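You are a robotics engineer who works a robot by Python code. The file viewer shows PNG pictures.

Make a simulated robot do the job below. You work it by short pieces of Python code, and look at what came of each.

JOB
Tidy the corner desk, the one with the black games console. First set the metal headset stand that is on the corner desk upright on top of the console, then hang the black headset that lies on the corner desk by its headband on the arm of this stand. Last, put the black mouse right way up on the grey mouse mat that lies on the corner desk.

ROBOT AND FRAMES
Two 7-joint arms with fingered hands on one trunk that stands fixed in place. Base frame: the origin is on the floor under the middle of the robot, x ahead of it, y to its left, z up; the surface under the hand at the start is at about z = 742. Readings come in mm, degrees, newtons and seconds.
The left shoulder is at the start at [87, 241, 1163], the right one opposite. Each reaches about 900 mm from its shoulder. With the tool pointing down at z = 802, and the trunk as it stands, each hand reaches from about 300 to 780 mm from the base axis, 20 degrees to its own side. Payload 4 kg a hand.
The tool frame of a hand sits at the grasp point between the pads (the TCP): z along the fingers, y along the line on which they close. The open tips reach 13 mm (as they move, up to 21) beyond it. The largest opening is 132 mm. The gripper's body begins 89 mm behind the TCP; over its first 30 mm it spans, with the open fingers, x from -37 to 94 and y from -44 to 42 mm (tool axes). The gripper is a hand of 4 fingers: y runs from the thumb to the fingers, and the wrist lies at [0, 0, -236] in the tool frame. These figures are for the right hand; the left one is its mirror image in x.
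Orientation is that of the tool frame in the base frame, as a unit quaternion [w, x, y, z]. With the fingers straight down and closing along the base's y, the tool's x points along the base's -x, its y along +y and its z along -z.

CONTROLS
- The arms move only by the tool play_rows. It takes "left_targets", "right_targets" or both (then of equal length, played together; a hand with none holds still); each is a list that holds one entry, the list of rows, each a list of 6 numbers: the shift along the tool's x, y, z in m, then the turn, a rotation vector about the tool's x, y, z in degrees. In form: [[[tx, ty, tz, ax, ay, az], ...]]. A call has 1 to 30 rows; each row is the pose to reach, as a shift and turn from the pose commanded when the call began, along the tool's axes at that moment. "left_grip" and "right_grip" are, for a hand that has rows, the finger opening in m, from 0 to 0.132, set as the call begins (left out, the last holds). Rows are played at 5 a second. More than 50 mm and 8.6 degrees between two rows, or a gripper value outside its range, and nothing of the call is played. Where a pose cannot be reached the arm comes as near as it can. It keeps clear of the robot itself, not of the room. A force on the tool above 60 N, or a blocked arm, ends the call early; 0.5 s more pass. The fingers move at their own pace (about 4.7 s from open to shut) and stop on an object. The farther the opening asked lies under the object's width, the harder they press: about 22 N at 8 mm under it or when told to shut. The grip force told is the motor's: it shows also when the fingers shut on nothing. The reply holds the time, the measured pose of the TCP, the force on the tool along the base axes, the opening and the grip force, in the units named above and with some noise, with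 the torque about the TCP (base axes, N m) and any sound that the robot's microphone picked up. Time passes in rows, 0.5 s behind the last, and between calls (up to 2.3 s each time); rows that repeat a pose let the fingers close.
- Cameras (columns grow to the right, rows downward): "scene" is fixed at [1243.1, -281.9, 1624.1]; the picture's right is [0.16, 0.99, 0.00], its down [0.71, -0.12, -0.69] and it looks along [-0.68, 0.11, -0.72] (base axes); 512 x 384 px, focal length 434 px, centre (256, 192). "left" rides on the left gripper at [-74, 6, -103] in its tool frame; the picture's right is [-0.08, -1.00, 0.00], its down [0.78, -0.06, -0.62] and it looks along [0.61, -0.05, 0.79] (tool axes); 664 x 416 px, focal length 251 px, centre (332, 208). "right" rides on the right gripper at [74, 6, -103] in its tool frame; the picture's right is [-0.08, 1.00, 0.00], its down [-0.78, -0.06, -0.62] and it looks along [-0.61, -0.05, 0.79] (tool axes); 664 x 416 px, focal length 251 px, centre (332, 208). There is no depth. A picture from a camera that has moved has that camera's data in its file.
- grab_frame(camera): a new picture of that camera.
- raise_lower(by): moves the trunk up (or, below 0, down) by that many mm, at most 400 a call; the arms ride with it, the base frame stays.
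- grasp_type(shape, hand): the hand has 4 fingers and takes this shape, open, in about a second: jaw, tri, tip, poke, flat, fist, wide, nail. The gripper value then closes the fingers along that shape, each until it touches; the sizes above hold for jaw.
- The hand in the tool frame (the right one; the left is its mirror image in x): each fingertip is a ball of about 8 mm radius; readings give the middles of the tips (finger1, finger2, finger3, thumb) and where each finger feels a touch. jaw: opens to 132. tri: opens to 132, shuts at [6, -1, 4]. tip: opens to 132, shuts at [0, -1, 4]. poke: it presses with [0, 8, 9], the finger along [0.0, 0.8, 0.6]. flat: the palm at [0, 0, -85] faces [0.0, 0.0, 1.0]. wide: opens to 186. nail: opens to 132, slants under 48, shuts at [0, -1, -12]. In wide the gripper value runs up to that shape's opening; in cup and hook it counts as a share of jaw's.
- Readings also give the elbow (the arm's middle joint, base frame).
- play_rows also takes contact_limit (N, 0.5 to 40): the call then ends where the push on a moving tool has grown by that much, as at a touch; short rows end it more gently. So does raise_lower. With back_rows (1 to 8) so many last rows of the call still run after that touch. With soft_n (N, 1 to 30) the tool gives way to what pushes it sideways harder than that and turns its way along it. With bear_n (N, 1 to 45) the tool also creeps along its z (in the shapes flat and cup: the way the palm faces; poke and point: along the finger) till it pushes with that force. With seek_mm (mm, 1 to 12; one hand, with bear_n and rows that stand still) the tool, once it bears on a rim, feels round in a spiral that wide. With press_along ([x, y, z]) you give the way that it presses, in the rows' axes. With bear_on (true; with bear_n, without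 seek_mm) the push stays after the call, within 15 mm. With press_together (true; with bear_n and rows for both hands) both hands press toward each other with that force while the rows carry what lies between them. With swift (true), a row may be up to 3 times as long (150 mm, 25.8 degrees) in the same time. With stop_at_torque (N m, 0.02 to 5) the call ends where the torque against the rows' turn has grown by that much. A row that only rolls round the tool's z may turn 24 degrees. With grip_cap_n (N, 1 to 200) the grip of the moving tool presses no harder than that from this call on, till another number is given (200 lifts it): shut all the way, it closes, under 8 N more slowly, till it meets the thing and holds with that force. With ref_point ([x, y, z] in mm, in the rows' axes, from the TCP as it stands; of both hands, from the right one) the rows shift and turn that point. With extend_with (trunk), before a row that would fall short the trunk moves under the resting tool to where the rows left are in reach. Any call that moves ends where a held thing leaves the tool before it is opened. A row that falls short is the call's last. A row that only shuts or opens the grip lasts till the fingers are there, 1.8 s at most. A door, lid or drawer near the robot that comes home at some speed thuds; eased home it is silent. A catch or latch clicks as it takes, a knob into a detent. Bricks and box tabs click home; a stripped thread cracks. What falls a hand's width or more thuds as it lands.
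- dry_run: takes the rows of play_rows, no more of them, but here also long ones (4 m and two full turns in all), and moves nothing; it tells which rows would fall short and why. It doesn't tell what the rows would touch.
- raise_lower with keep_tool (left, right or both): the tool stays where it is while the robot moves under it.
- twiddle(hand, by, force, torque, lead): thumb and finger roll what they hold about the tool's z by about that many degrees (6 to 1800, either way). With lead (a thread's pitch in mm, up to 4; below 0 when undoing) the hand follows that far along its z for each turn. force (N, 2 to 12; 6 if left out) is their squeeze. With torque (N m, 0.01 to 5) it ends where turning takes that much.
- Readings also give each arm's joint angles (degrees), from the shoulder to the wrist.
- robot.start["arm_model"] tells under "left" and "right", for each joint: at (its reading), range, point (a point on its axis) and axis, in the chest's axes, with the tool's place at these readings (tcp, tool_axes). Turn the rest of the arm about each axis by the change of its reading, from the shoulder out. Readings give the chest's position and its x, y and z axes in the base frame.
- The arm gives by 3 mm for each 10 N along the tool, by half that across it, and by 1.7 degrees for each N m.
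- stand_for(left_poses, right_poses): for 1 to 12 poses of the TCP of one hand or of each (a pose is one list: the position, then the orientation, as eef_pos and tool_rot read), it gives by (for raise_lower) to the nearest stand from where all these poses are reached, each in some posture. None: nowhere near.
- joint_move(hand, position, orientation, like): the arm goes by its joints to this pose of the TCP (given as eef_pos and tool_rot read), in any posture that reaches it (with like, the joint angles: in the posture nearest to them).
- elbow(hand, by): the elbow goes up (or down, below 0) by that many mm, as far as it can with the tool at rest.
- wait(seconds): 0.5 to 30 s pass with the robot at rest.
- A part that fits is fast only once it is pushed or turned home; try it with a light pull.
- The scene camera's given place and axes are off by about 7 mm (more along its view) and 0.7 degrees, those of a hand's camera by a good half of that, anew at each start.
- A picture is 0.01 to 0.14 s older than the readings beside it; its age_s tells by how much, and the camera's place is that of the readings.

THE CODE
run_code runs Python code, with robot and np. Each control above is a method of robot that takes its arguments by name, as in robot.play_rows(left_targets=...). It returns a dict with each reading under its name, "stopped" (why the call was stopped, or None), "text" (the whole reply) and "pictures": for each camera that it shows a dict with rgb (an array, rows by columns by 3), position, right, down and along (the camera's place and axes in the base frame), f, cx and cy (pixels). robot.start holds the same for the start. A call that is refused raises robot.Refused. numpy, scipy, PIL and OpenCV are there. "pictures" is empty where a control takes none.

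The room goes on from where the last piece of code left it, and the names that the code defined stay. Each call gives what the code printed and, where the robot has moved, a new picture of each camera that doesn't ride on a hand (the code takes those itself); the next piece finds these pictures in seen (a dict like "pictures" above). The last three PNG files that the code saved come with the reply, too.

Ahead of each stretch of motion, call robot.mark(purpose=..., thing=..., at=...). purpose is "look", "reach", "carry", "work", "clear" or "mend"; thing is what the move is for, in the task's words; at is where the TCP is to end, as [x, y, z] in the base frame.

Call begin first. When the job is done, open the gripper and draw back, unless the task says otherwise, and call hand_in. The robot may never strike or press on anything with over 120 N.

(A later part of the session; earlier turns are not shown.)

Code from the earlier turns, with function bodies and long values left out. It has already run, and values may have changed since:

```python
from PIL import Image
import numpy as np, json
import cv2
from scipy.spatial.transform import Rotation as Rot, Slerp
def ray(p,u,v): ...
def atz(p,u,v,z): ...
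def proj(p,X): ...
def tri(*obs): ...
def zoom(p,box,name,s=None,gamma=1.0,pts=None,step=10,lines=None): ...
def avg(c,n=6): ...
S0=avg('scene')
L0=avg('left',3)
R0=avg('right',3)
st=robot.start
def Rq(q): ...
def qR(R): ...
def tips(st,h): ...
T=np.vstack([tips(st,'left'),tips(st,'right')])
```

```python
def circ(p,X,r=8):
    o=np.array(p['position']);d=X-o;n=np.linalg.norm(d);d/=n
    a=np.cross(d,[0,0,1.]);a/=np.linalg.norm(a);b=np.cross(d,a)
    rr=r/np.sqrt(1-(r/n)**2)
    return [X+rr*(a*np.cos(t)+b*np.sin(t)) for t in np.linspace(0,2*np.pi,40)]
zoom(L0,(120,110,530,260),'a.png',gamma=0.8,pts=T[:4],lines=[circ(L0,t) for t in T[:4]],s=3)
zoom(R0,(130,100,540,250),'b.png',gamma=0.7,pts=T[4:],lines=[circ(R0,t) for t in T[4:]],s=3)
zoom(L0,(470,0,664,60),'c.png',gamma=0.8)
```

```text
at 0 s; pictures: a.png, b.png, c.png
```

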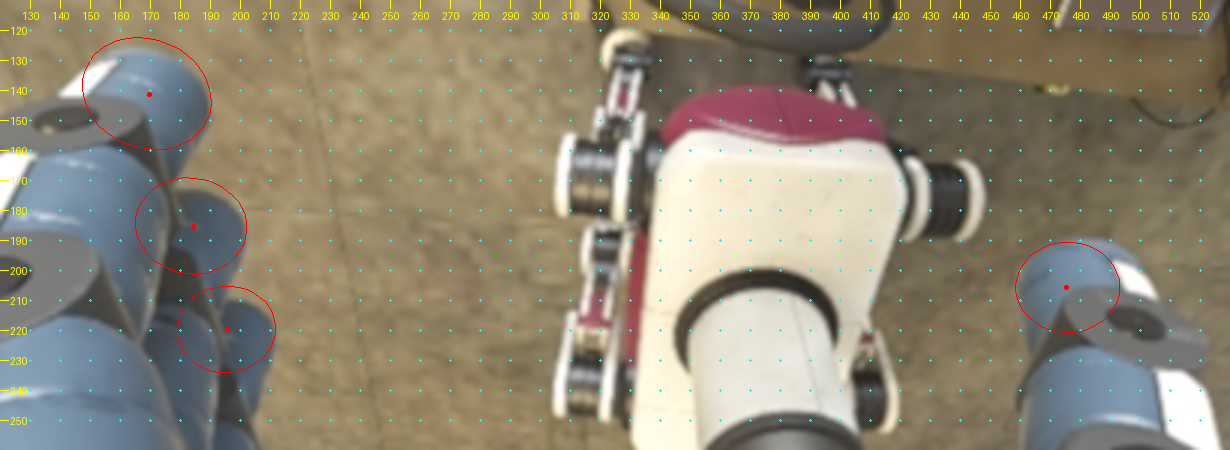

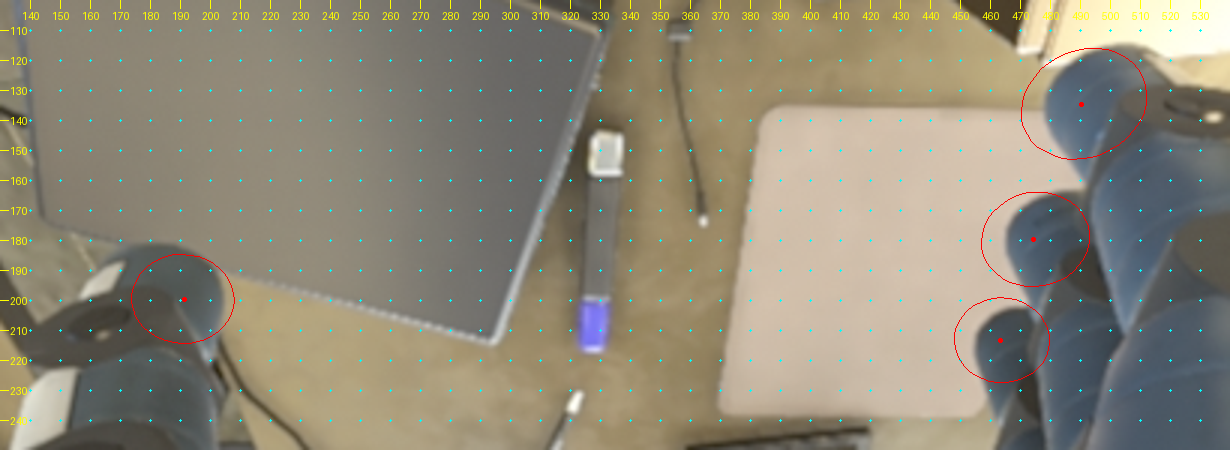

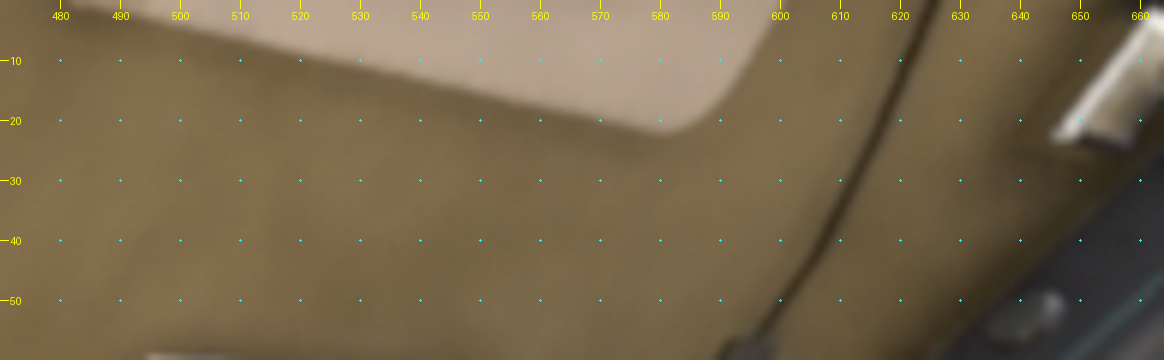

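```python
from scipy.optimize import least_squares
S0['cam']='scene';L0['cam']='left';R0['cam']='right'
CAL={c:np.zeros(6) for c in ['scene','left','right']}
def cor(p,cal=None):
    c=(cal or CAL)[p['cam']]
    M=np.stack([p['right'],p['down'],p['along']],1)
    M2=M@Rot.from_rotvec(np.radians(c[3:])).as_matrix()
    q=dict(p);q['position']=p['position']+M@c[:3];q['right'],q['down'],q['along']=M2.T
    return q
OBS={
'bA':[(S0,237.5,205.5),(L0,521.5,122),(R0,408,21.5)],
'bB':[(S0,271.7,201),(L0,471.5,119),(R0,482,15.5)],
'bC':[(S0,279.3,228.5),(L0,495,60)],
'bD':[(S0,242,233.4),(L0,550.5,65),(R0,400.7,99)],
'k1':[(S0,215.3,241.7),(L0,594,59.5),(R0,356.3,110.3)],
'k2':[(S0,221.3,199.7),(L0,530,137.5)],
'ce':[(S0,227,281.3),(R0,364.4,173.6)],
'sw':[(S0,199.5,263.3),(R0,332,151.5)],
'sb':[(S0,197.5,304.3),(R0,328.7,199.8)],
'c1':[(S0,100.7,206.3),(R0,129.7,38.7)],
'c2':[(S0,195.8,225.7),(R0,329.3,110.7),(L0,638,79)],
'c3':[(S0,56.5,271.3),(R0,144.2,173)],
'm1':[(S0,238,255),(R0,385,136.7),(L0,584,21.3)],
'm2':[(S0,244.3,352),(R0,370.3,237.7)],
'kb1':[(S0,233,369.3),(R0,358,250.5)],
'kb2':[(S0,302.7,351.3),(R0,419.7,243.5)],
'a1':[(S0,243.8,154.8),(R0,487,80.7),(L0,626.5,153)],
'a2':[(S0,244.5,163.5),(R0,477,121.7),(L0,646,127.5)],
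'l1':[(S0,271.3,149.3),(R0,587,75.7),(L0,578,152.7)],
'l2':[(S0,273.3,157.7),(R0,565,119.3),(L0,596.7,125.7)],
'p1':[(S0,241.7,156),(R0,480.5,87.3),(L0,634,150)],
'p2':[(S0,242.5,163),(R0,472.5,117),(L0,648.5,132)],
}
ZP={'k1':(745,2),'k2':(745,2),'ce':(744,1.5),'m1':(745,1.5),'m2':(745,1.5)}
FIX=[(S0,453.2,85.5,T[0],0.7),(S0,447.7,79.5,T[1],1),(S0,442.6,74,T[2],1),(S0,379.3,85.8,T[3],0.8),(S0,222.7,132.3,T[6],0.8),(S0,148.9,133,T[7],0.8),
(L0,168.8,145,T[0],4),(L0,183.5,189,T[1],4),(L0,195,223.5,T[2],4),(L0,477,205,T[3],4),
(R0,498,135,T[4],4),(R0,482,180.5,T[5],4),(R0,470.5,216,T[6],4),(R0,188,197,T[7],4)]
SAMEZ=[['bA','bB','bC','bD'],['c1','c2','c3'],['a1','a2'],['l1','l2'],['p1','p2']]
def ba():
    global CAL,PT
    names=list(OBS)
    x0=np.concatenate([CAL[c] for c in CAL]+[tri(*[(cor(p),u,v) for p,u,v in OBS[n]])[0] for n in names])
    def un(x): return {c:x[6*i:6*i+6] for i,c in enumerate(CAL)},{n:x[18+3*i:21+3*i] for i,n in enumerate(names)}
    def f(x):
        cal,pt=un(x);r=[];cache={}
        def C(p):
            if id(p) not in cache: cache[id(p)]=cor(p,cal)
            return cache[id(p)]
        r+=list(cal['scene']/[4,4,7,.45,.45,.45]);r+=list(cal['left']/[2.5,2.5,4,.27,.27,.27]);r+=list(cal['right']/[2.5,2.5,4,.27,.27,.27])
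        for n in names:
            for p,u,v in OBS[n]: r+=list((proj(C(p),pt[n])-[u,v])/0.6)
            if n in ZP: r.append((pt[n][2]-ZP[n][0])/ZP[n][1])
        for p,u,v,X,s in FIX: r+=list((proj(C(p),X)-[u,v])/s)
        for g in SAMEZ:
            z=np.array([pt[n][2] for n in g]); r+=list((z-z.mean())/0.7)
        return np.array(r)
    s=least_squares(f,x0,loss='soft_l1')
    CAL,PT=un(s.x)
    print('cost',s.cost)
    for c in CAL: print(c,[round(float(v),2) for v in CAL[c]])
    for n in names: print(n,PT[n],[round(float(np.linalg.norm(proj(cor(p),PT[n])-[u,v])),1) for p,u,v in OBS[n]])
ba()
s,l,r=cor(S0),cor(L0),cor(R0)
print('pad end L',tri((s,388,162),(l,329,97)))
print('pad end R',tri((s,345,161),(l,409,120)))
print('mic',tri((s,370,183),(l,320.5,116)))
print('cupL',tri((s,381.5,198),(l,332,65)))
print('cupR',tri((s,337,198),(l,399,86),(r,617,49)))
print('console c4',atz(r,295,214,PT['c2'][2]))
print('monitor top corner',tri((s,154,221),(r,305,405)))
print('mat',[atz(s,u,v,745) for u,v in [(237,254),(319,248.5),(341,346),(243.5,353.5)]])
print('post foot',atz(r,411,54,PT['bA'][2]),atz(r,409,70,PT['bA'][2]),atz(s,243.7,221,PT['bA'][2]))
print('mouse',atz(s,376,274,755),atz(s,421,302,755))
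```

```text
cost 17.690979575886686
scene [0.89, 0.47, -0.24, -0.08, 0.43, 0.0]
left [0.09, -0.29, 1.81, 0.46, -0.26, 0.31]
right [-0.93, -0.1, 6.07, 0.29, 0.24, -0.4]
bA [ 460.6 -195.   748.8] [0.6, 1.2, 0.4]
bB [460.3 -98.1 748.6] [0.3, 0.3, 0.2]
bC [558.7 -97.4 748.6] [0.4, 0.2]
bD [ 558.4 -195.1  748.6] [0.2, 0.1, 0.1]
k1 [ 571.6 -265.3  746.1] [0.2, 0.2, 0.3]
k2 [ 430.7 -234.3  745.1] [0.2, 0.2]
ce [ 691.2 -250.7  744.9] [0.3, 0.2]
sw [ 636.8 -309.4  755.5] [0.2, 0.1]
sb [ 743.3 -323.2  752.8] [0.1, 0.1]
c1 [ 451.5 -544.   797.7] [0.5, 0.3]
c2 [ 554.  -307.5  797.4] [0.5, 0.2, 0.1]
c3 [ 634.3 -625.9  797.4] [0.2, 0.1]
m1 [ 620.  -214.9  744.4] [0.0, 0.4, 0.3]
m2 [ 864.6 -235.8  745.1] [0.2, 0.2]
kb1 [ 898.9 -264.4  752.1] [0.1, 0.2]
kb2 [ 885.9 -118.5  751.1] [0.4, 0.5]
a1 [ 493.2 -181.   957.2] [1.2, 0.2, 0.4]
a2 [ 524.3 -179.6  956.9] [0.7, 0.2, 0.3]
l1 [ 493.  -114.1  964.8] [0.4, 0.1, 0.4]
l2 [ 524.3 -114.1  964.6] [0.5, 0.2, 0.3]
p1 [ 497.6 -185.1  958.4] [0.7, 0.6, 0.8]
p2 [ 519.9 -185.   958. ] [0.7, 0.1, 0.0]
pad end L (array([516.5, 179.2, 901.3]), array([1.3, 1.3]))
pad end R (array([497.1,  73. , 903.8]), array([0.2, 0.2]))
mic (array([443.8, 191. , 752.6]), array([2.9, 2.9]))
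cupL (array([537.7, 177.5, 794. ]), array([0.4, 0.4]))
cupR (array([510.4,  66.1, 785.4]), array([0.5, 4.1, 4.5]))
console c4 [ 739.9 -386.8  797.4]
monitor top corner (array([ 775.9, -356.2, 1085. ]), array([8.6, 8.6]))
mat [array([ 617.2, -216.9,  745. ]), array([634.2, -12.8, 745. ]), array([885.4, -34.5, 745. ]), array([ 867.4, -238.3,  745. ])]
post foot [ 498.1 -186.3  748.8] [ 518.3 -186.8  748.8] [ 518.4 -185.3  748.8]
mouse [734.7  96.7 755. ] [821.3 170.  755. ]
at 0 s; pictures: none, as the robot has not moved
```

```python
from scipy.interpolate import PchipInterpolator, CubicSpline
def down(head,tilt=0,tdir=0):
    # tool pointing down, tool y along heading; optional lean of the fingers toward heading tdir
    h=np.radians(head); y=np.array([np.cos(h),np.sin(h),0]); z=np.array([0,0,-1.]); x=np.cross(y,z)
    R=Rot.from_matrix(np.stack([x,y,z],1))
    if tilt:
        t=np.radians(tdir); ax=np.cross(z,[np.cos(t),np.sin(t),0]); R=Rot.from_rotvec(ax*np.radians(tilt))*R
    return R
CMD={h:(np.array(st[h+'_eef_pos'],float),down(90)) for h in ['left','right']}
def path(h,wps,v=35,w=7,ease=True,n=None,start=None):
    p0,R0_=start or CMD[h]
    Ps=np.array([p0]+[np.array(a,float) for a,b in wps]); Rs=[R0_]+[b for a,b in wps]
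    seg=[max(np.linalg.norm(Ps[i+1]-Ps[i])/v,np.degrees((Rs[i].inv()*Rs[i+1]).magnitude())/w,1e-3) for i in range(len(wps))]
    t=np.concatenate([[0],np.cumsum(seg)])
    f=PchipInterpolator(t,Ps); sl=Slerp(t,Rot.concatenate(Rs))
    if n is None: n=max(int(np.ceil(t[-1]))+(2 if ease else 0),1)
    wt=np.ones(n)
    if ease and n>=5: wt[0]=wt[-1]=1/3; wt[1]=wt[-2]=2/3
    u=np.minimum(np.cumsum(wt)/wt.sum()*t[-1],t[-1])
    return [(f(x),sl(x)) for x in u]
def rows(h,poses):
    p0,R0_=CMD[h]
    return [[float(x) for x in list(R0_.inv().apply(p-p0)/1000)+list(np.degrees((R0_.inv()*R).as_rotvec()))] for p,R in poses]
LAST=st
def show(r,hs):
    print('t',r['clock'],'stopped:',r['stopped'])
    for h in hs:
        for k in r:
            if k.startswith(h): print(' ',k,r[k])
    for k in r:
        if not k.startswith(('left','right')) and k not in('clock','stopped','text','pictures','chest axes'): print(' ',k,r[k])
def play(ps,grip=None,**kw):
    global LAST
    a={h+'_targets':[rows(h,ps[h])] for h in ps}
    for h in (grip or {}): a[h+'_grip']=grip[h]/1000
    r=robot.play_rows(**a,**kw); LAST=r
    for h in ps:
        CMD[h]=ps[h][-1] if not r['stopped'] else (np.array(r[h+'_eef_pos'],float),Rq(r[h+'_tool_rot']))
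    show(r,ps); return r
def dry(ps):
    r=robot.dry_run(**{h+'_targets':[rows(h,[(np.array(p,float),R) for p,R in ps[h]])] for h in ps}); print(r['text']); return r
def shot(c,n=3):
    p=avg(c,n);p['cam']=c;return p
def save(p,name,s=2,gamma=0.8):
    a=((p['rgb']/255.)**gamma*255).astype(np.uint8);im=Image.fromarray(a);im.resize((im.width*s,im.height*s),Image.BICUBIC).save(name)
seq=[([508.7,-151,1005],down(180)),([508.7,-151,952],down(180)),([508.7,-151,1045],down(180)),([575,-460,1045],down(156.6)),([575,-460,1007],down(156.6)),([575,-460,1060],down(156.6)),
([540,-150,1040],down(163)),([507,126,980],down(170)),([507,126,915],down(170)),([507,126,1000],down(170)),([540,-150,1045],down(210)),([605,-390,1050],down(246.6)),([575,-460,1050],down(246.6)),([575,-460,1020],down(246.6))]
dry({'right':seq})
for tilt in [0,15]:
    print(robot.stand_for(left_poses=[[770,128,757]+qR(down(130,tilt,40)),[720,-110,760]+qR(down(90,tilt,0))])['text'])
    print(robot.stand_for(right_poses=[[770,128,757]+qR(down(130,tilt,40)),[720,-110,760]+qR(down(130,tilt,40))])['text'])
```

```text
right hand would fall short: row 8, 9, 10, 11 (row 8: the arm would meet the other arm; short by 59.0 mm and 1.0 degrees; another posture of the arm reaches the last pose; with extend_with the robot looks for a place from which the rows are in reach)
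right fingertips at the last pose, as now bent (base frame): [[567.0, -536.0, 1015.0], [546.0, -527.0, 1015.0], [525.0, -518.0, 1015.0], [605.0, -390.0, 1016.0]]
by: None
by: None
by: None
by: None
at 0 s; pictures: scene
```

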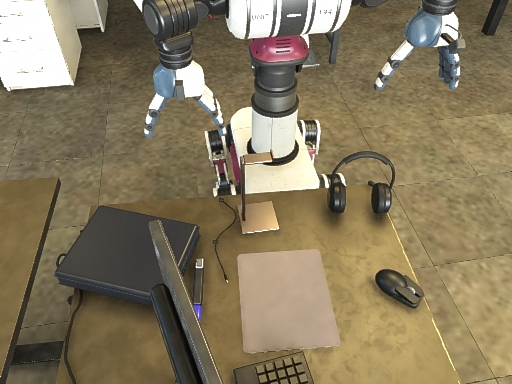

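```python
for tilt in [0,10,20,30,40]:
    print(tilt,'mouse',robot.stand_for(left_poses=[[770,128,757]+qR(down(130,tilt,40))])['text'], robot.stand_for(right_poses=[[770,128,757]+qR(down(130,tilt,40))])['text'])
    for P_ in [(750,-125),(720,-100)]:
        print('   ',P_,[ (d,robot.stand_for(left_poses=[[*P_,760]+qR(down(90+d,tilt,d))])['text']) for d in (40,0,-30,-60,-90)], [ (d,robot.stand_for(right_poses=[[*P_,760]+qR(down(90+d,tilt,d))])['text']) for d in (40,0)])
```

```text
0 mouse by: -100.0 by: None
    (750, -125) [(40, 'by: None'), (0, 'by: None'), (-30, 'by: None'), (-60, 'by: None'), (-90, 'by: None')] [(40, 'by: -100.0'), (0, 'by: -100.0')]
    (720, -100) [(40, 'by: None'), (0, 'by: None'), (-30, 'by: None'), (-60, 'by: None'), (-90, 'by: None')] [(40, 'by: -100.0'), (0, 'by: -100.0')]
10 mouse by: -100.0 by: None
    (750, -125) [(40, 'by: None'), (0, 'by: None'), (-30, 'by: None'), (-60, 'by: None'), (-90, 'by: None')] [(40, 'by: -100.0'), (0, 'by: -100.0')]
    (720, -100) [(40, 'by: None'), (0, 'by: None'), (-30, 'by: None'), (-60, 'by: None'), (-90, 'by: None')] [(40, 'by: -100.0'), (0, 'by: -100.0')]
20 mouse by: -100.0 by: None
    (750, -125) [(40, 'by: None'), (0, 'by: None'), (-30, 'by: None'), (-60, 'by: None'), (-90, 'by: None')] [(40, 'by: -100.0'), (0, 'by: -100.0')]
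    (720, -100) [(40, 'by: None'), (0, 'by: -100.0'), (-30, 'by: None'), (-60, 'by: -100.0'), (-90, 'by: -100.0')] [(40, 'by: -100.0'), (0, 'by: -100.0')]
30 mouse by: -100.0 by: -100.0
    (750, -125) [(40, 'by: None'), (0, 'by: None'), (-30, 'by: -100.0'), (-60, 'by: -100.0'), (-90, 'by: None')] [(40, 'by: -100.0'), (0, 'by: -100.0')]
    (720, -100) [(40, 'by: None'), (0, 'by: -100.0'), (-30, 'by: -100.0'), (-60, 'by: -100.0'), (-90, 'by: -100.0')] [(40, 'by: -100.0'), (0, 'by: 0.0')]
40 mouse by: -100.0 by: -100.0
    (750, -125) [(40, 'by: None'), (0, 'by: -100.0'), (-30, 'by: -100.0'), (-60, 'by: -100.0'), (-90, 'by: None')] [(40, 'by: -100.0'), (0, 'by: -100.0')]
    (720, -100) [(40, 'by: None'), (0, 'by: -100.0'), (-30, 'by: -100.0'), (-60, 'by: -100.0'), (-90, 'by: -100.0')] [(40, 'by: -100.0'), (0, 'by: -100.0')]
at 0 s; pictures: scene
```

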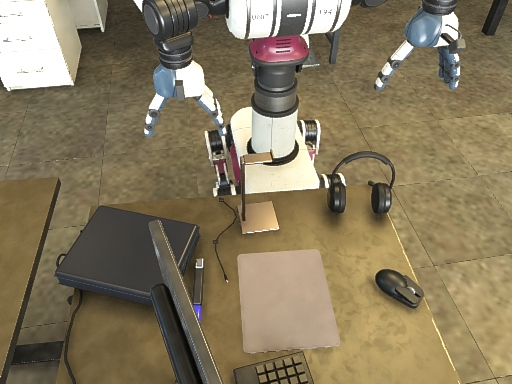

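```python
robot.mark(purpose='reach',thing='metal headset stand',at=[508.7,-151,952])
ps=path('right',[([510,-190,1035],down(165)),([508.7,-151,1000],down(180))],v=30,w=7.5)
print(len(ps))
r=play({'right':ps},grip={'right':62})
R1=shot('right');S1=shot('scene')
stand=[[PT[k] for k in ['bA','bB','bC','bD','bA']],[PT[k] for k in ['a1','a2']],[PT[k] for k in ['l1','l2']]]
zoom(cor(R1),(0,0,664,416),'a.png',s=2,step=50,lines=stand,gamma=0.8)
zoom(cor(S1),(190,80,330,240),'b.png',pts=tips(r,'right'))
```

```text
14
t 3.2 stopped: None
  right_eef_pos [509.9, -150.6, 999.9]
  right_tool_rot [0.0, 0.709, -0.705, 0.0]
  right_contact_force [-1.6, -0.6, -0.1]
  right_wrist_torque [-0.01, 0.01, 0.0]
  right_width 61.4
  right_grip_force 0.1
  right_shape jaw
  right_fingertips [[22.7, 39.0, 4.8], [0.8, 39.0, 4.8], [-23.9, 39.2, 5.5], [0.4, -39.9, 3.8]]
  right_joint angles [140.9, 28.2, 47.2, 107.8, 122.8, 64.2, 57.4]
  right_elbow [331.3, -383.1, 1359.6]
  right joints allow a turn about the tool's z of [140.0, -240.0]
  trunk travel left (down, up) [-177.0, 174.0]
  chest position [67.5, 0.7, 1167.1]
at 3 s; pictures: scene, a.png, b.png
```

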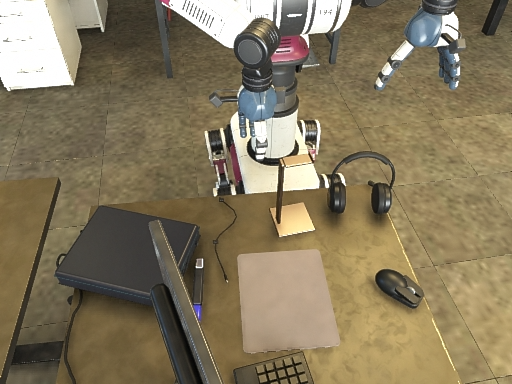

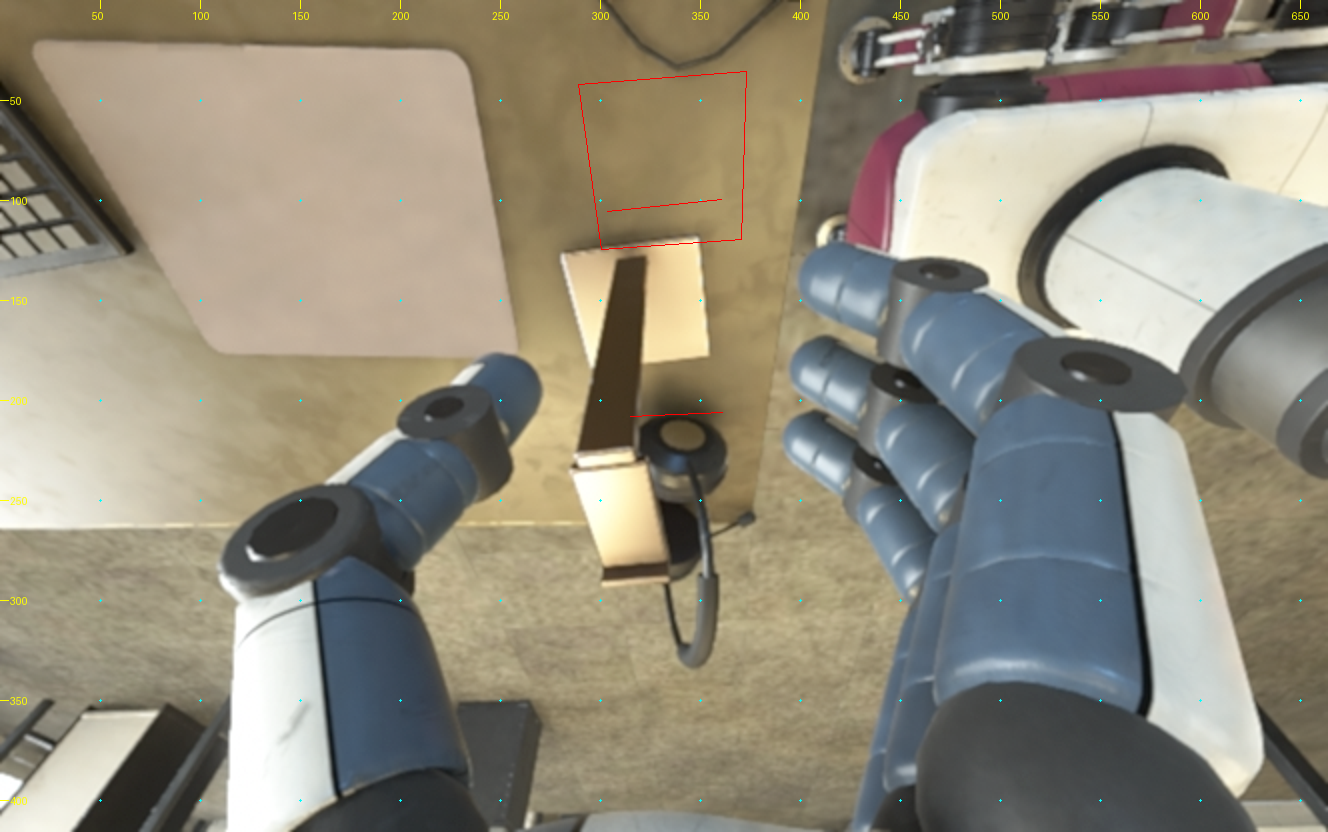

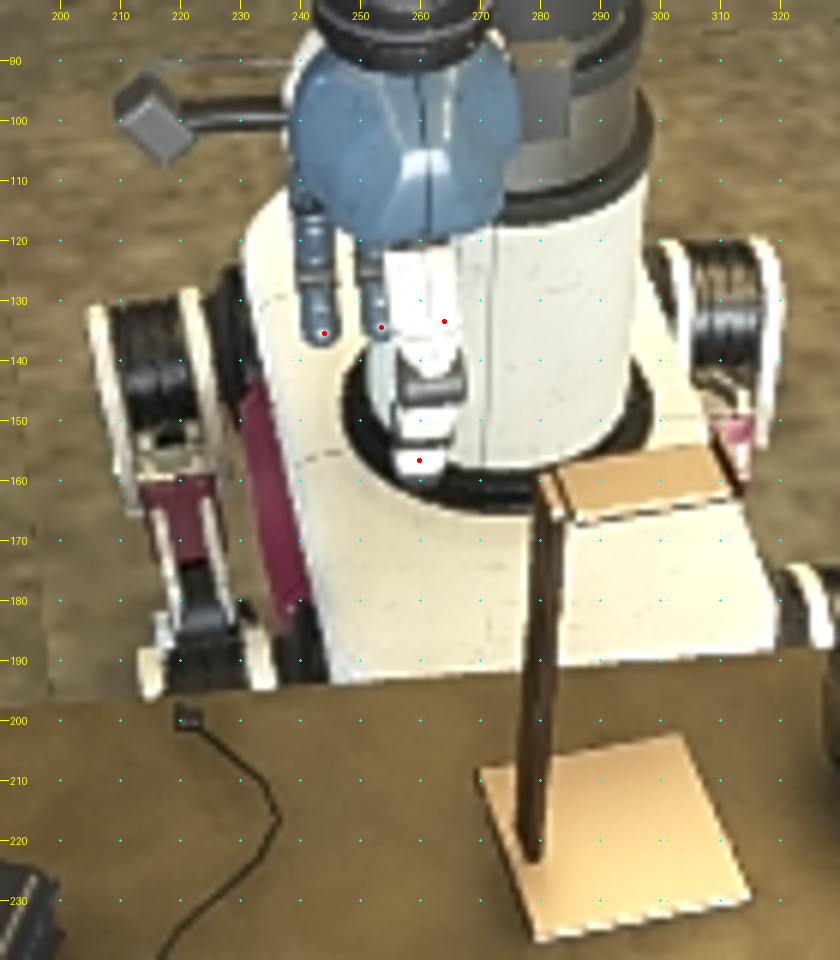

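```python
print(LAST['text'])
R1=shot('right');S1=shot('scene');L1=shot('left')
zoom(R1,(260,105,400,345),'a.png',gamma=0.8)
zoom(S1,(260,140,330,245),'b.png',step=5)
zoom(L1,(290,20,600,170),'c.png',gamma=0.7)
```

```text
clock: 3.2
left_eef_pos: [526.3, 176.4, 1137.6]
left_tool_rot: [0.0, 0.0, 1.0, 0.0]
left_contact_force: [-0.9, -0.8, 0.4]
left_wrist_torque: [0.02, -0.01, -0.01]
left_width: 131.5
left_grip_force: 0.0
left_shape: jaw
left_fingertips: [[-23.2, 74.5, 4.7], [0.0, 74.6, 4.7], [22.5, 74.4, 4.4], [0.9, -76.2, 4.5]]
left_joint angles: [169.4, -8.1, 2.6, 94.9, 7.4, -65.9, 92.0]
left_elbow: [228.2, 192.4, 1473.9]
right_eef_pos: [509.9, -150.6, 999.9]
right_tool_rot: [0.0, 0.709, -0.705, 0.0]
right_contact_force: [-1.6, -0.6, -0.1]
right_wrist_torque: [-0.01, 0.01, 0.0]
right_width: 61.4
right_grip_force: 0.1
right_shape: jaw
right_fingertips: [[22.7, 39.0, 4.8], [0.8, 39.0, 4.8], [-23.9, 39.2, 5.5], [0.4, -39.9, 3.8]]
right_joint angles: [140.9, 28.2, 47.2, 107.8, 122.8, 64.2, 57.4]
right_elbow: [331.3, -383.1, 1359.6]
right joints allow a turn about the tool's z of: [140.0, -240.0]
trunk travel left (down, up): [-177.0, 174.0]
chest position: [67.5, 0.7, 1167.1]
chest axes: [[0.9897, 0.0, -0.1435], [0.0, 1.0, -0.0001], [0.1435, 0.0001, 0.9897]]
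at 3 s; pictures: a.png, b.png, c.png
```

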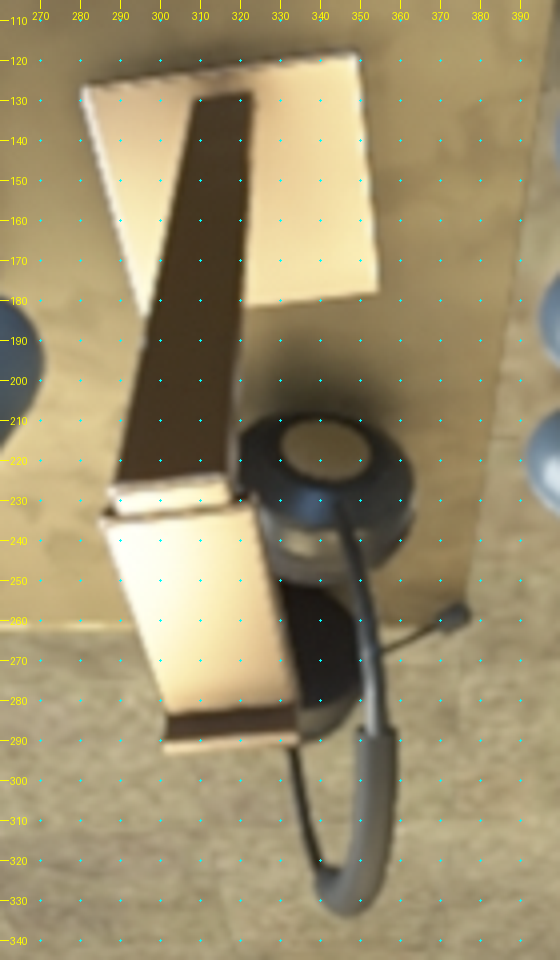

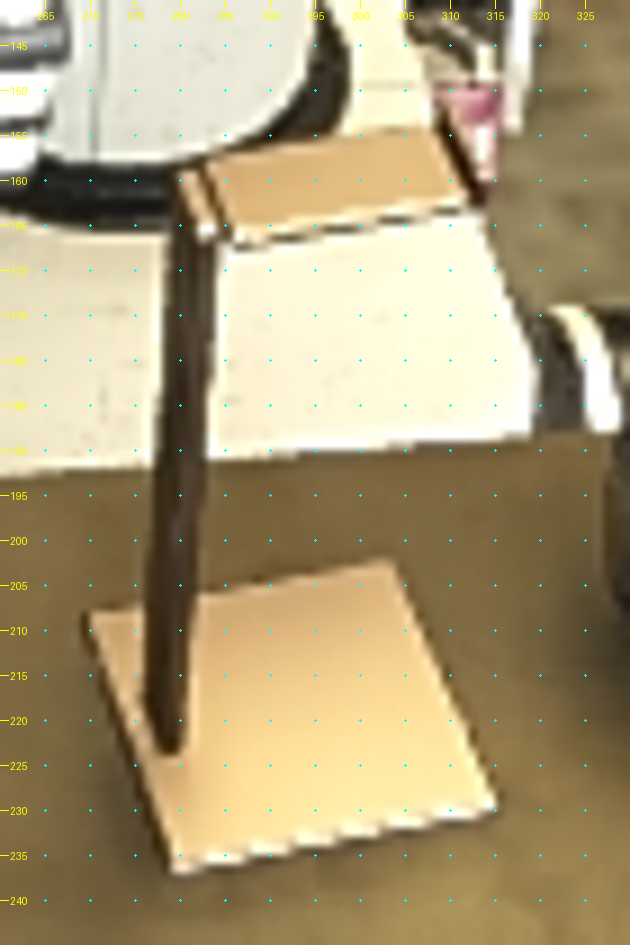

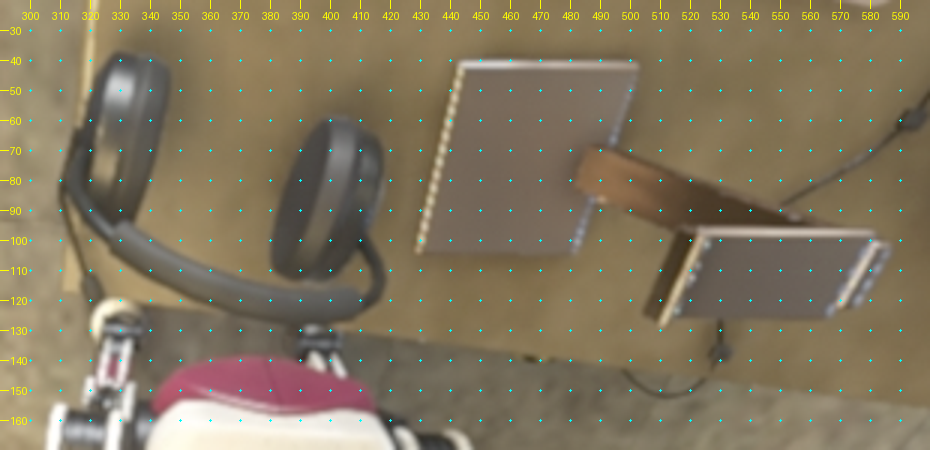

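```python
OBS.update({
'nA':[(S1,269.6,208),(L1,481.3,105),(R1,349.3,118.5)],
'nB':[(S1,303.5,202.2),(L1,429,104),(R1,354.5,177.7)],
'nC':[(S1,315.3,229.6),(L1,443,40.7)],
'nD':[(S1,279.2,236.8),(L1,502.7,41),(R1,280.7,126.7)],
'na1':[(S1,282.5,157.8),(L1,566,126),(R1,322.5,230.5)],
'na2':[(S1,285.8,166.8),(L1,582,97),(R1,285.3,235)],
'nl1':[(L1,510.5,127.7),(R1,334.3,289.7)],
'nl2':[(L1,523,96.7),(R1,301,292)],
'mic':[(S0,370.3,183.2),(L0,320.7,117),(R1,373.3,259.2)],
'm3':[(S0,318,249.8),(R1,108.5,175.3)],
})
OBS['m3']=[(S0,339.3,344.8),(R1,108.5,175.3)]
OBS['m1'].append((R1,231,27.5)); OBS['m2'].append((R1,17.5,21.5))
ZP['m3']=(745,1.5)
SAMEZ[0]+=['nA','nB','nC','nD'];SAMEZ[2]+=['na1','na2'];SAMEZ[3]+=['nl1','nl2']
ba()
s,l,r0,r1=cor(S0),cor(L0),cor(R0),cor(R1)
print('pad end L',tri((s,388,162),(l,329,97),(r1,342,323)))
print('pad end R',tri((s,345,161),(l,409,120),(r1,354,288)))
d=(PT['nB']+PT['nC']-PT['nA']-PT['nD'])/2; print('arm dir',np.degrees(np.arctan2(d[1],d[0])),'base c',(PT['nB']+PT['nC']+PT['nA']+PT['nD'])/4,'arm c',(PT['na1']+PT['na2']+PT['nl1']+PT['nl2'])/4)
```

```text
cost 44.13657744346207
scene [-1.91, -2.03, 1.53, -0.22, 0.69, -0.01]
left [1.0, -0.07, 2.23, 0.57, -0.4, 0.27]
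right [0.68, -0.49, 6.74, 0.29, 0.25, -0.28]
bA [ 461.1 -193.1  749.2] [0.8, 1.4, 0.6]
bB [461.  -96.4 749.2] [0.2, 0.2, 0.1]
bC [559.2 -96.  749.1] [0.1, 0.1]
bD [ 558.7 -193.4  749.1] [0.1, 0.0, 0.1]
k1 [ 571.8 -263.4  746.4] [0.1, 0.3, 0.2]
k2 [ 431.7 -232.   745.5] [0.2, 0.1]
ce [ 691.1 -248.9  744.9] [0.3, 0.2]
sw [ 636.7 -307.5  755.4] [0.1, 0.1]
sb [ 742.9 -321.4  752.9] [0.1, 0.1]
c1 [ 451.3 -541.3  797.5] [0.7, 0.3]
c2 [ 554.1 -305.6  797.4] [0.4, 0.2, 0.1]
c3 [ 633.6 -623.1  797.3] [0.3, 0.1]
m1 [ 620.5 -213.2  744.8] [0.2, 0.3, 0.5, 0.5]
m2 [ 862.8 -234.4  743.6] [0.3, 1.0, 0.4]
kb1 [ 898.3 -263.   752.2] [0.1, 0.2]
kb2 [ 885.6 -117.2  751.4] [0.5, 0.6]
a1 [ 493.5 -179.5  957.2] [1.4, 0.2, 0.4]
a2 [ 524.4 -178.2  956.9] [0.6, 0.2, 0.3]
l1 [ 493.4 -112.8  964.9] [0.5, 0.1, 0.5]
l2 [ 524.6 -112.9  964.6] [0.4, 0.2, 0.2]
p1 [ 497.9 -183.7  958.4] [0.8, 0.6, 0.8]
p2 [ 520.1 -183.5  958. ] [0.7, 0.1, 0.1]
nA [ 487.7 -103.   749.5] [1.7, 0.4, 0.7]
nB [481.7  -6.9 749.2] [2.0, 0.3, 0.2]
nC [579.3   0.2 749.1] [2.2, 0.5]
nD [585.5 -96.8 748.8] [2.0, 0.6, 0.2]
na1 [520.1 -86.9 957.1] [1.6, 0.5, 0.6]
na2 [550.  -84.2 957.1] [2.3, 0.2, 0.2]
nl1 [515.5 -20.1 964.6] [0.1, 0.1]
nl2 [546.9 -17.4 964. ] [0.5, 0.5]
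mic [444.3 192.7 751.3] [0.6, 0.2, 0.4]
m3 [881.3 -34.7 744.3] [0.4, 0.2]
pad end L (array([514.3, 180.6, 894.7]), array([4.1, 1.8, 3.1]))
pad end R (array([495.5,  73.7, 901. ]), array([2.4, 1.8, 1.8]))
arm dir 93.62109930668123 base c [533.6 -51.6 749.1] arm c [533.1 -52.2 960.7]
at 3 s; pictures: none, as the robot has not moved
```

```python
for k in ['position','right','down','along']: print(k,S0[k].tolist(),S1[k].tolist())
for n in ['nA','nB','nC','nD','na1','na2','bA','bB','bC','bD']:
    print(n,[proj(cor(p),PT[n])-[u,v] for p,u,v in OBS[n]])
g=lambda p:cv2.cvtColor(p['rgb'],cv2.COLOR_RGB2GRAY).astype(np.float32)
S2=shot('scene');R2=shot('right');L2=shot('left')
for box in [(0,0,100,100),(40,190,230,380),(320,140,450,330),(260,140,320,245)]:
    x0,y0,x1,y1=box;print(box,cv2.phaseCorrelate(g(S0)[y0:y1,x0:x1],g(S1)[y0:y1,x0:x1]),cv2.phaseCorrelate(g(S1)[y0:y1,x0:x1],g(S2)[y0:y1,x0:x1]))
print(np.abs(g(R1)-g(R2)).max(),np.abs(g(L1)-g(L2)).max())
stand=[[PT[k] for k in ['nA','nB','nC','nD','nA']],[PT[k] for k in ['na1','na2']],[PT[k] for k in ['nl1','nl2']]]
zoom(cor(S2),(260,140,330,245),'b.png',step=5,lines=stand)
zoom(cor(R2),(260,105,400,345),'a.png',gamma=0.8,lines=stand)
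```

```text
position [1243.1000000000001, -281.90000000000003, 1624.1000000000001] [1243.1, -281.9, 1624.0999999999997]
right [0.163, 0.9866, 0.0] [0.163, 0.9866, 0.0]
down [0.7122, -0.11770000000000001, -0.6920000000000001] [0.7122, -0.11769999999999999, -0.6919999999999998]
along [-0.6828, 0.1128, -0.7218999999999999] [-0.6828, 0.1128, -0.7219000000000001]
nA [array([1.7, 0.3]), array([-0.2, -0.4]), array([ 0.4, -0.6])]
nB [array([2. , 0.2]), array([0.3, 0. ]), array([ 0.2, -0.1])]
nC [array([2.2, 0.2]), array([0.4, 0.3])]
nD [array([ 2. , -0.1]), array([0.4, 0.4]), array([-0.2,  0. ])]
na1 [array([1.5, 0.2]), array([ 0.3, -0.4]), array([ 0.6, -0. ])]
na2 [array([ 2.3, -0.1]), array([0.1, 0.1]), array([-0. , -0.2])]
bA [array([-0.8, -0.4]), array([-1.4,  0.3]), array([-0.1,  0.6])]
bB [array([ 0.1, -0.2]), array([ 0. , -0.2]), array([-0. , -0.1])]
bC [array([0.1, 0. ]), array([0.1, 0. ])]
bD [array([ 0. , -0.1]), array([-0.,  0.]), array([-0. ,  0.1])]
(0, 0, 100, 100) ((0.0063136821932516796, 0.00798713150923902), 0.9962658886909485) ((0.006749359641595731, -0.003067320261394002), 0.9988050124645234)
(40, 190, 230, 380) ((0.00513068404762862, -0.03090879555519166), 0.9787015859037638) ((-0.008886882753529335, -0.007174820642489976), 0.9962593569006357)
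(320, 140, 450, 330) ((0.5001050896497787, -0.010229763077646226), 1.0018958340456456) ((0.5050042988818007, -0.006303055323542139), 0.9977315484005728)
(260, 140, 320, 245) ((0.033298680543403236, 0.01069965041018861), 0.5118838904816427) ((-0.004471273140325138, 0.00160780288605622), 0.998243246236701)
9.0 12.0
at 3 s; pictures: b.png, a.png
```

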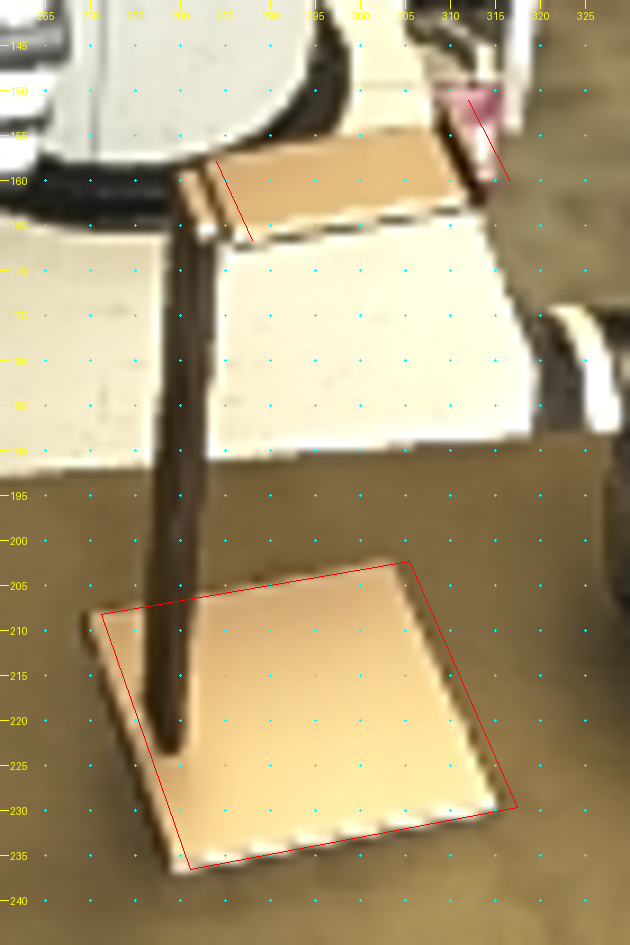

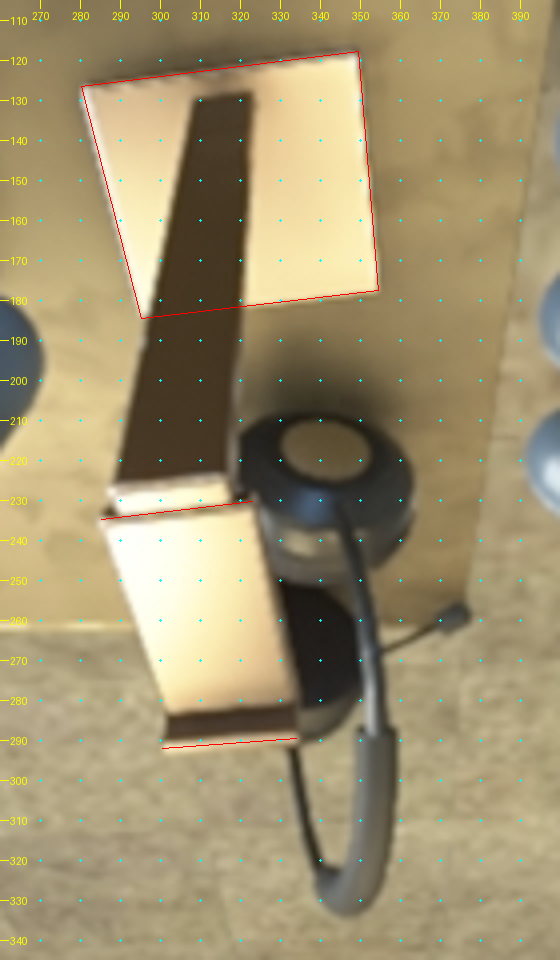

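```python
print([p['age_s'] for p in (S1,L1,R1,S2,L2,R2)])
r=robot.wait(seconds=0.5);print(r['clock'])
S2=shot('scene');R2=shot('right');L2=shot('left')
zoom(cor(S2),(260,140,330,245),'b.png',step=5,lines=stand)
zoom(cor(R2),(260,105,400,345),'a.png',gamma=0.8,lines=stand)
zoom(cor(L2),(290,20,600,170),'c.png',gamma=0.7,lines=stand)
```

```text
[0.07, 0.039, 0.032, 0.07, 0.039, 0.032]
3.9
at 4 s; pictures: scene, b.png, a.png, c.png
```

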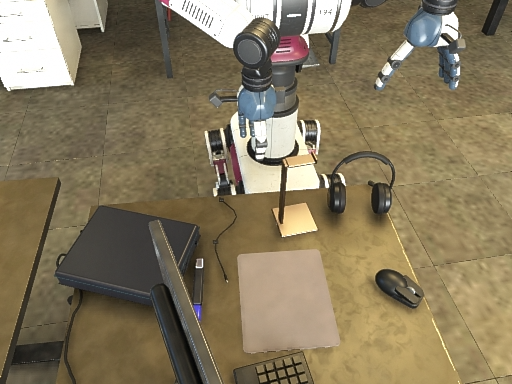

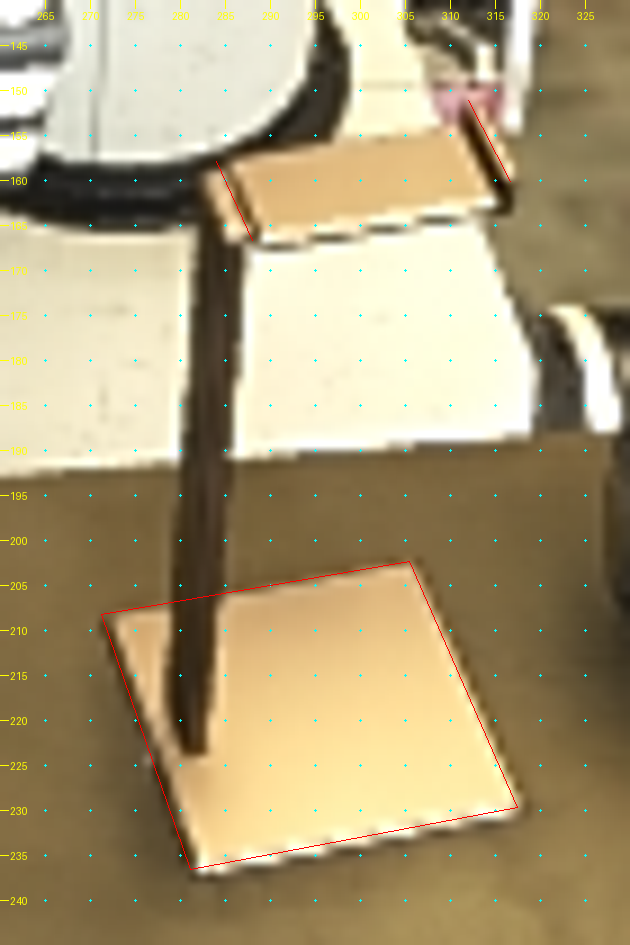

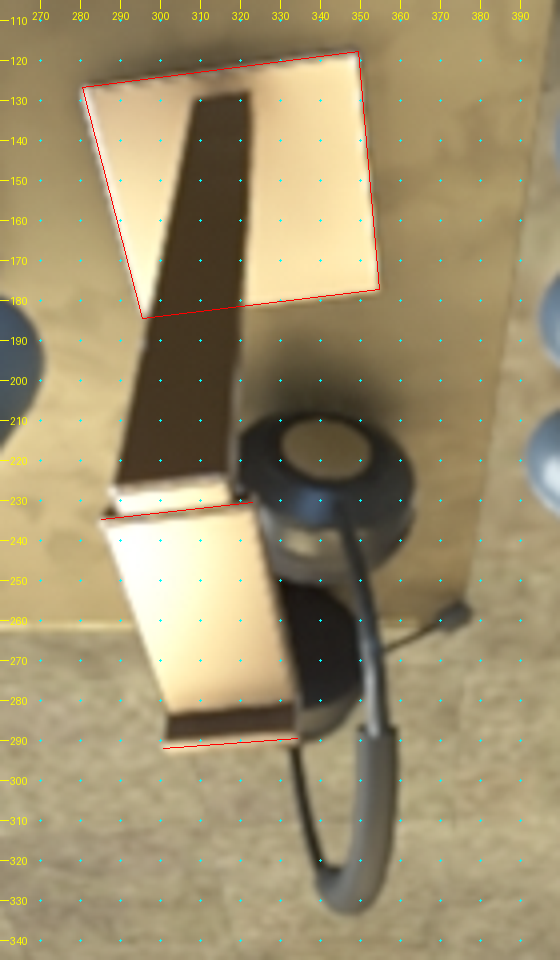

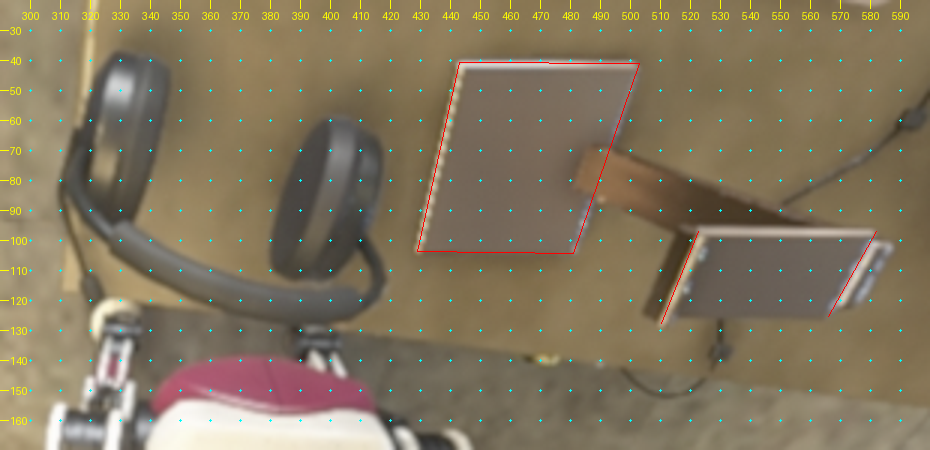

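```python
for n,uv in {'nA':(272.1,208.2),'nB':(305.9,202.3),'nC':(317.7,229.8),'nD':(281.7,236.9),'na1':(285.3,158),'na2':(288.8,166.9)}.items(): OBS[n][0]=(S2,)+uv
ba()
c=(PT['na1']+PT['na2']+PT['nl1']+PT['nl2'])/4; cb=(PT['nB']+PT['nC']+PT['nA']+PT['nD'])/4
ad=np.array([np.cos(np.radians(93.6)),np.sin(np.radians(93.6)),0])
G=(c+cb)/2-3*ad; G[2]=957.5; print(G)
robot.mark(purpose='reach',thing='metal headset stand',at=G.tolist())
ps=path('right',[(G+[-3,-12,36],down(183)),(G+[0,0,18],down(183.6)),(G,down(183.6))],v=22)
r=play({'right':ps},grip={'right':52})
R3=shot('right');S3=shot('scene');L3=shot('left')
zoom(cor(R3),(200,40,480,260),'a.png',gamma=0.8,pts=tips(r,'right'),step=20)
zoom(cor(S3),(260,110,340,245),'b.png',pts=tips(r,'right'))
zoom(cor(L3),(420,20,664,200),'c.png',pts=tips(r,'right'),gamma=0.7)
```

```text
cost 27.27368564888596
scene [-0.82, -1.57, 1.06, -0.2, 0.59, -0.04]
left [0.32, -0.39, 2.27, 0.56, -0.32, 0.27]
right [0.27, -0.03, 6.36, 0.29, 0.24, -0.27]
bA [ 461.4 -193.4  749.2] [0.6, 1.4, 0.6]
bB [461.2 -96.6 749.1] [0.4, 0.2, 0.1]
bC [559.4 -96.2 749.1] [0.3, 0.2]
bD [ 559.1 -193.7  749.1] [0.2, 0.1, 0.1]
k1 [ 572.2 -263.8  746.2] [0.1, 0.2, 0.3]
k2 [ 431.8 -232.6  745.2] [0.2, 0.1]
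ce [ 691.5 -249.4  745. ] [0.3, 0.3]
sw [ 637.1 -308.   755.5] [0.2, 0.1]
sb [ 743.4 -321.9  753. ] [0.1, 0.1]
c1 [ 451.5 -542.3  797.2] [0.6, 0.3]
c2 [ 554.5 -306.1  797.1] [0.5, 0.2, 0.0]
c3 [ 634.  -624.2  797. ] [0.4, 0.2]
m1 [ 621.  -213.2  744.8] [0.1, 0.4, 0.5, 0.6]
m2 [ 863.4 -234.4  743.8] [0.4, 1.0, 0.4]
kb1 [ 898.8 -263.4  752.6] [0.2, 0.2]
kb2 [ 886.  -117.6  751.9] [0.5, 0.6]
a1 [ 493.8 -179.6  957.2] [1.1, 0.2, 0.3]
a2 [ 524.8 -178.3  956.9] [0.9, 0.3, 0.4]
l1 [ 493.6 -112.8  964.9] [0.2, 0.1, 0.4]
l2 [ 525.  -112.9  964.6] [0.6, 0.3, 0.3]
p1 [ 498.2 -183.7  958.3] [0.5, 0.6, 0.8]
p2 [ 520.5 -183.6  957.9] [0.6, 0.1, 0.0]
nA [ 488.3 -102.2  749.5] [0.2, 0.8, 0.4]
nB [482.2  -6.3 749.2] [0.2, 0.1, 0.2]
nC [579.8   0.8 749.1] [0.4, 0.2]
nD [586.1 -96.2 748.8] [0.2, 0.4, 0.3]
na1 [520.7 -86.  957.1] [0.6, 0.7, 0.4]
na2 [550.6 -83.5 957.2] [0.2, 0.1, 0.0]
nl1 [516.  -19.5 964.8] [0.1, 0.1]
nl2 [547.3 -16.8 964.3] [0.4, 0.4]
mic [444.8 192.4 752.1] [0.8, 0.4, 0.5]
m3 [881.7 -34.8 744.7] [0.5, 0.3]
[534.1 -54.2 957.5]
t 5.8 stopped: None
  right_eef_pos [533.4, -54.7, 957.4]
  right_tool_rot [0.002, 0.73, -0.684, 0.0]
  right_contact_force [0.1, -0.2, 0.9]
  right_wrist_torque [-0.02, 0.0, -0.01]
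  right_width 50.9
  right_grip_force 0.0
  right_shape jaw
  right_fingertips [[23.7, 34.0, 6.3], [0.3, 33.4, 5.9], [-22.7, 34.7, 6.0], [0.4, -36.0, 3.7]]
  right_joint angles [131.4, 13.0, 51.1, 96.2, 123.5, 61.1, 59.2]
  right_elbow [382.3, -295.9, 1332.7]
  right joints allow a turn about the tool's z of [140.0, -240.0]
  trunk travel left (down, up) [-177.0, 174.0]
  chest position [67.5, 0.7, 1167.1]
at 6 s; pictures: scene, a.png, b.png, c.png
```

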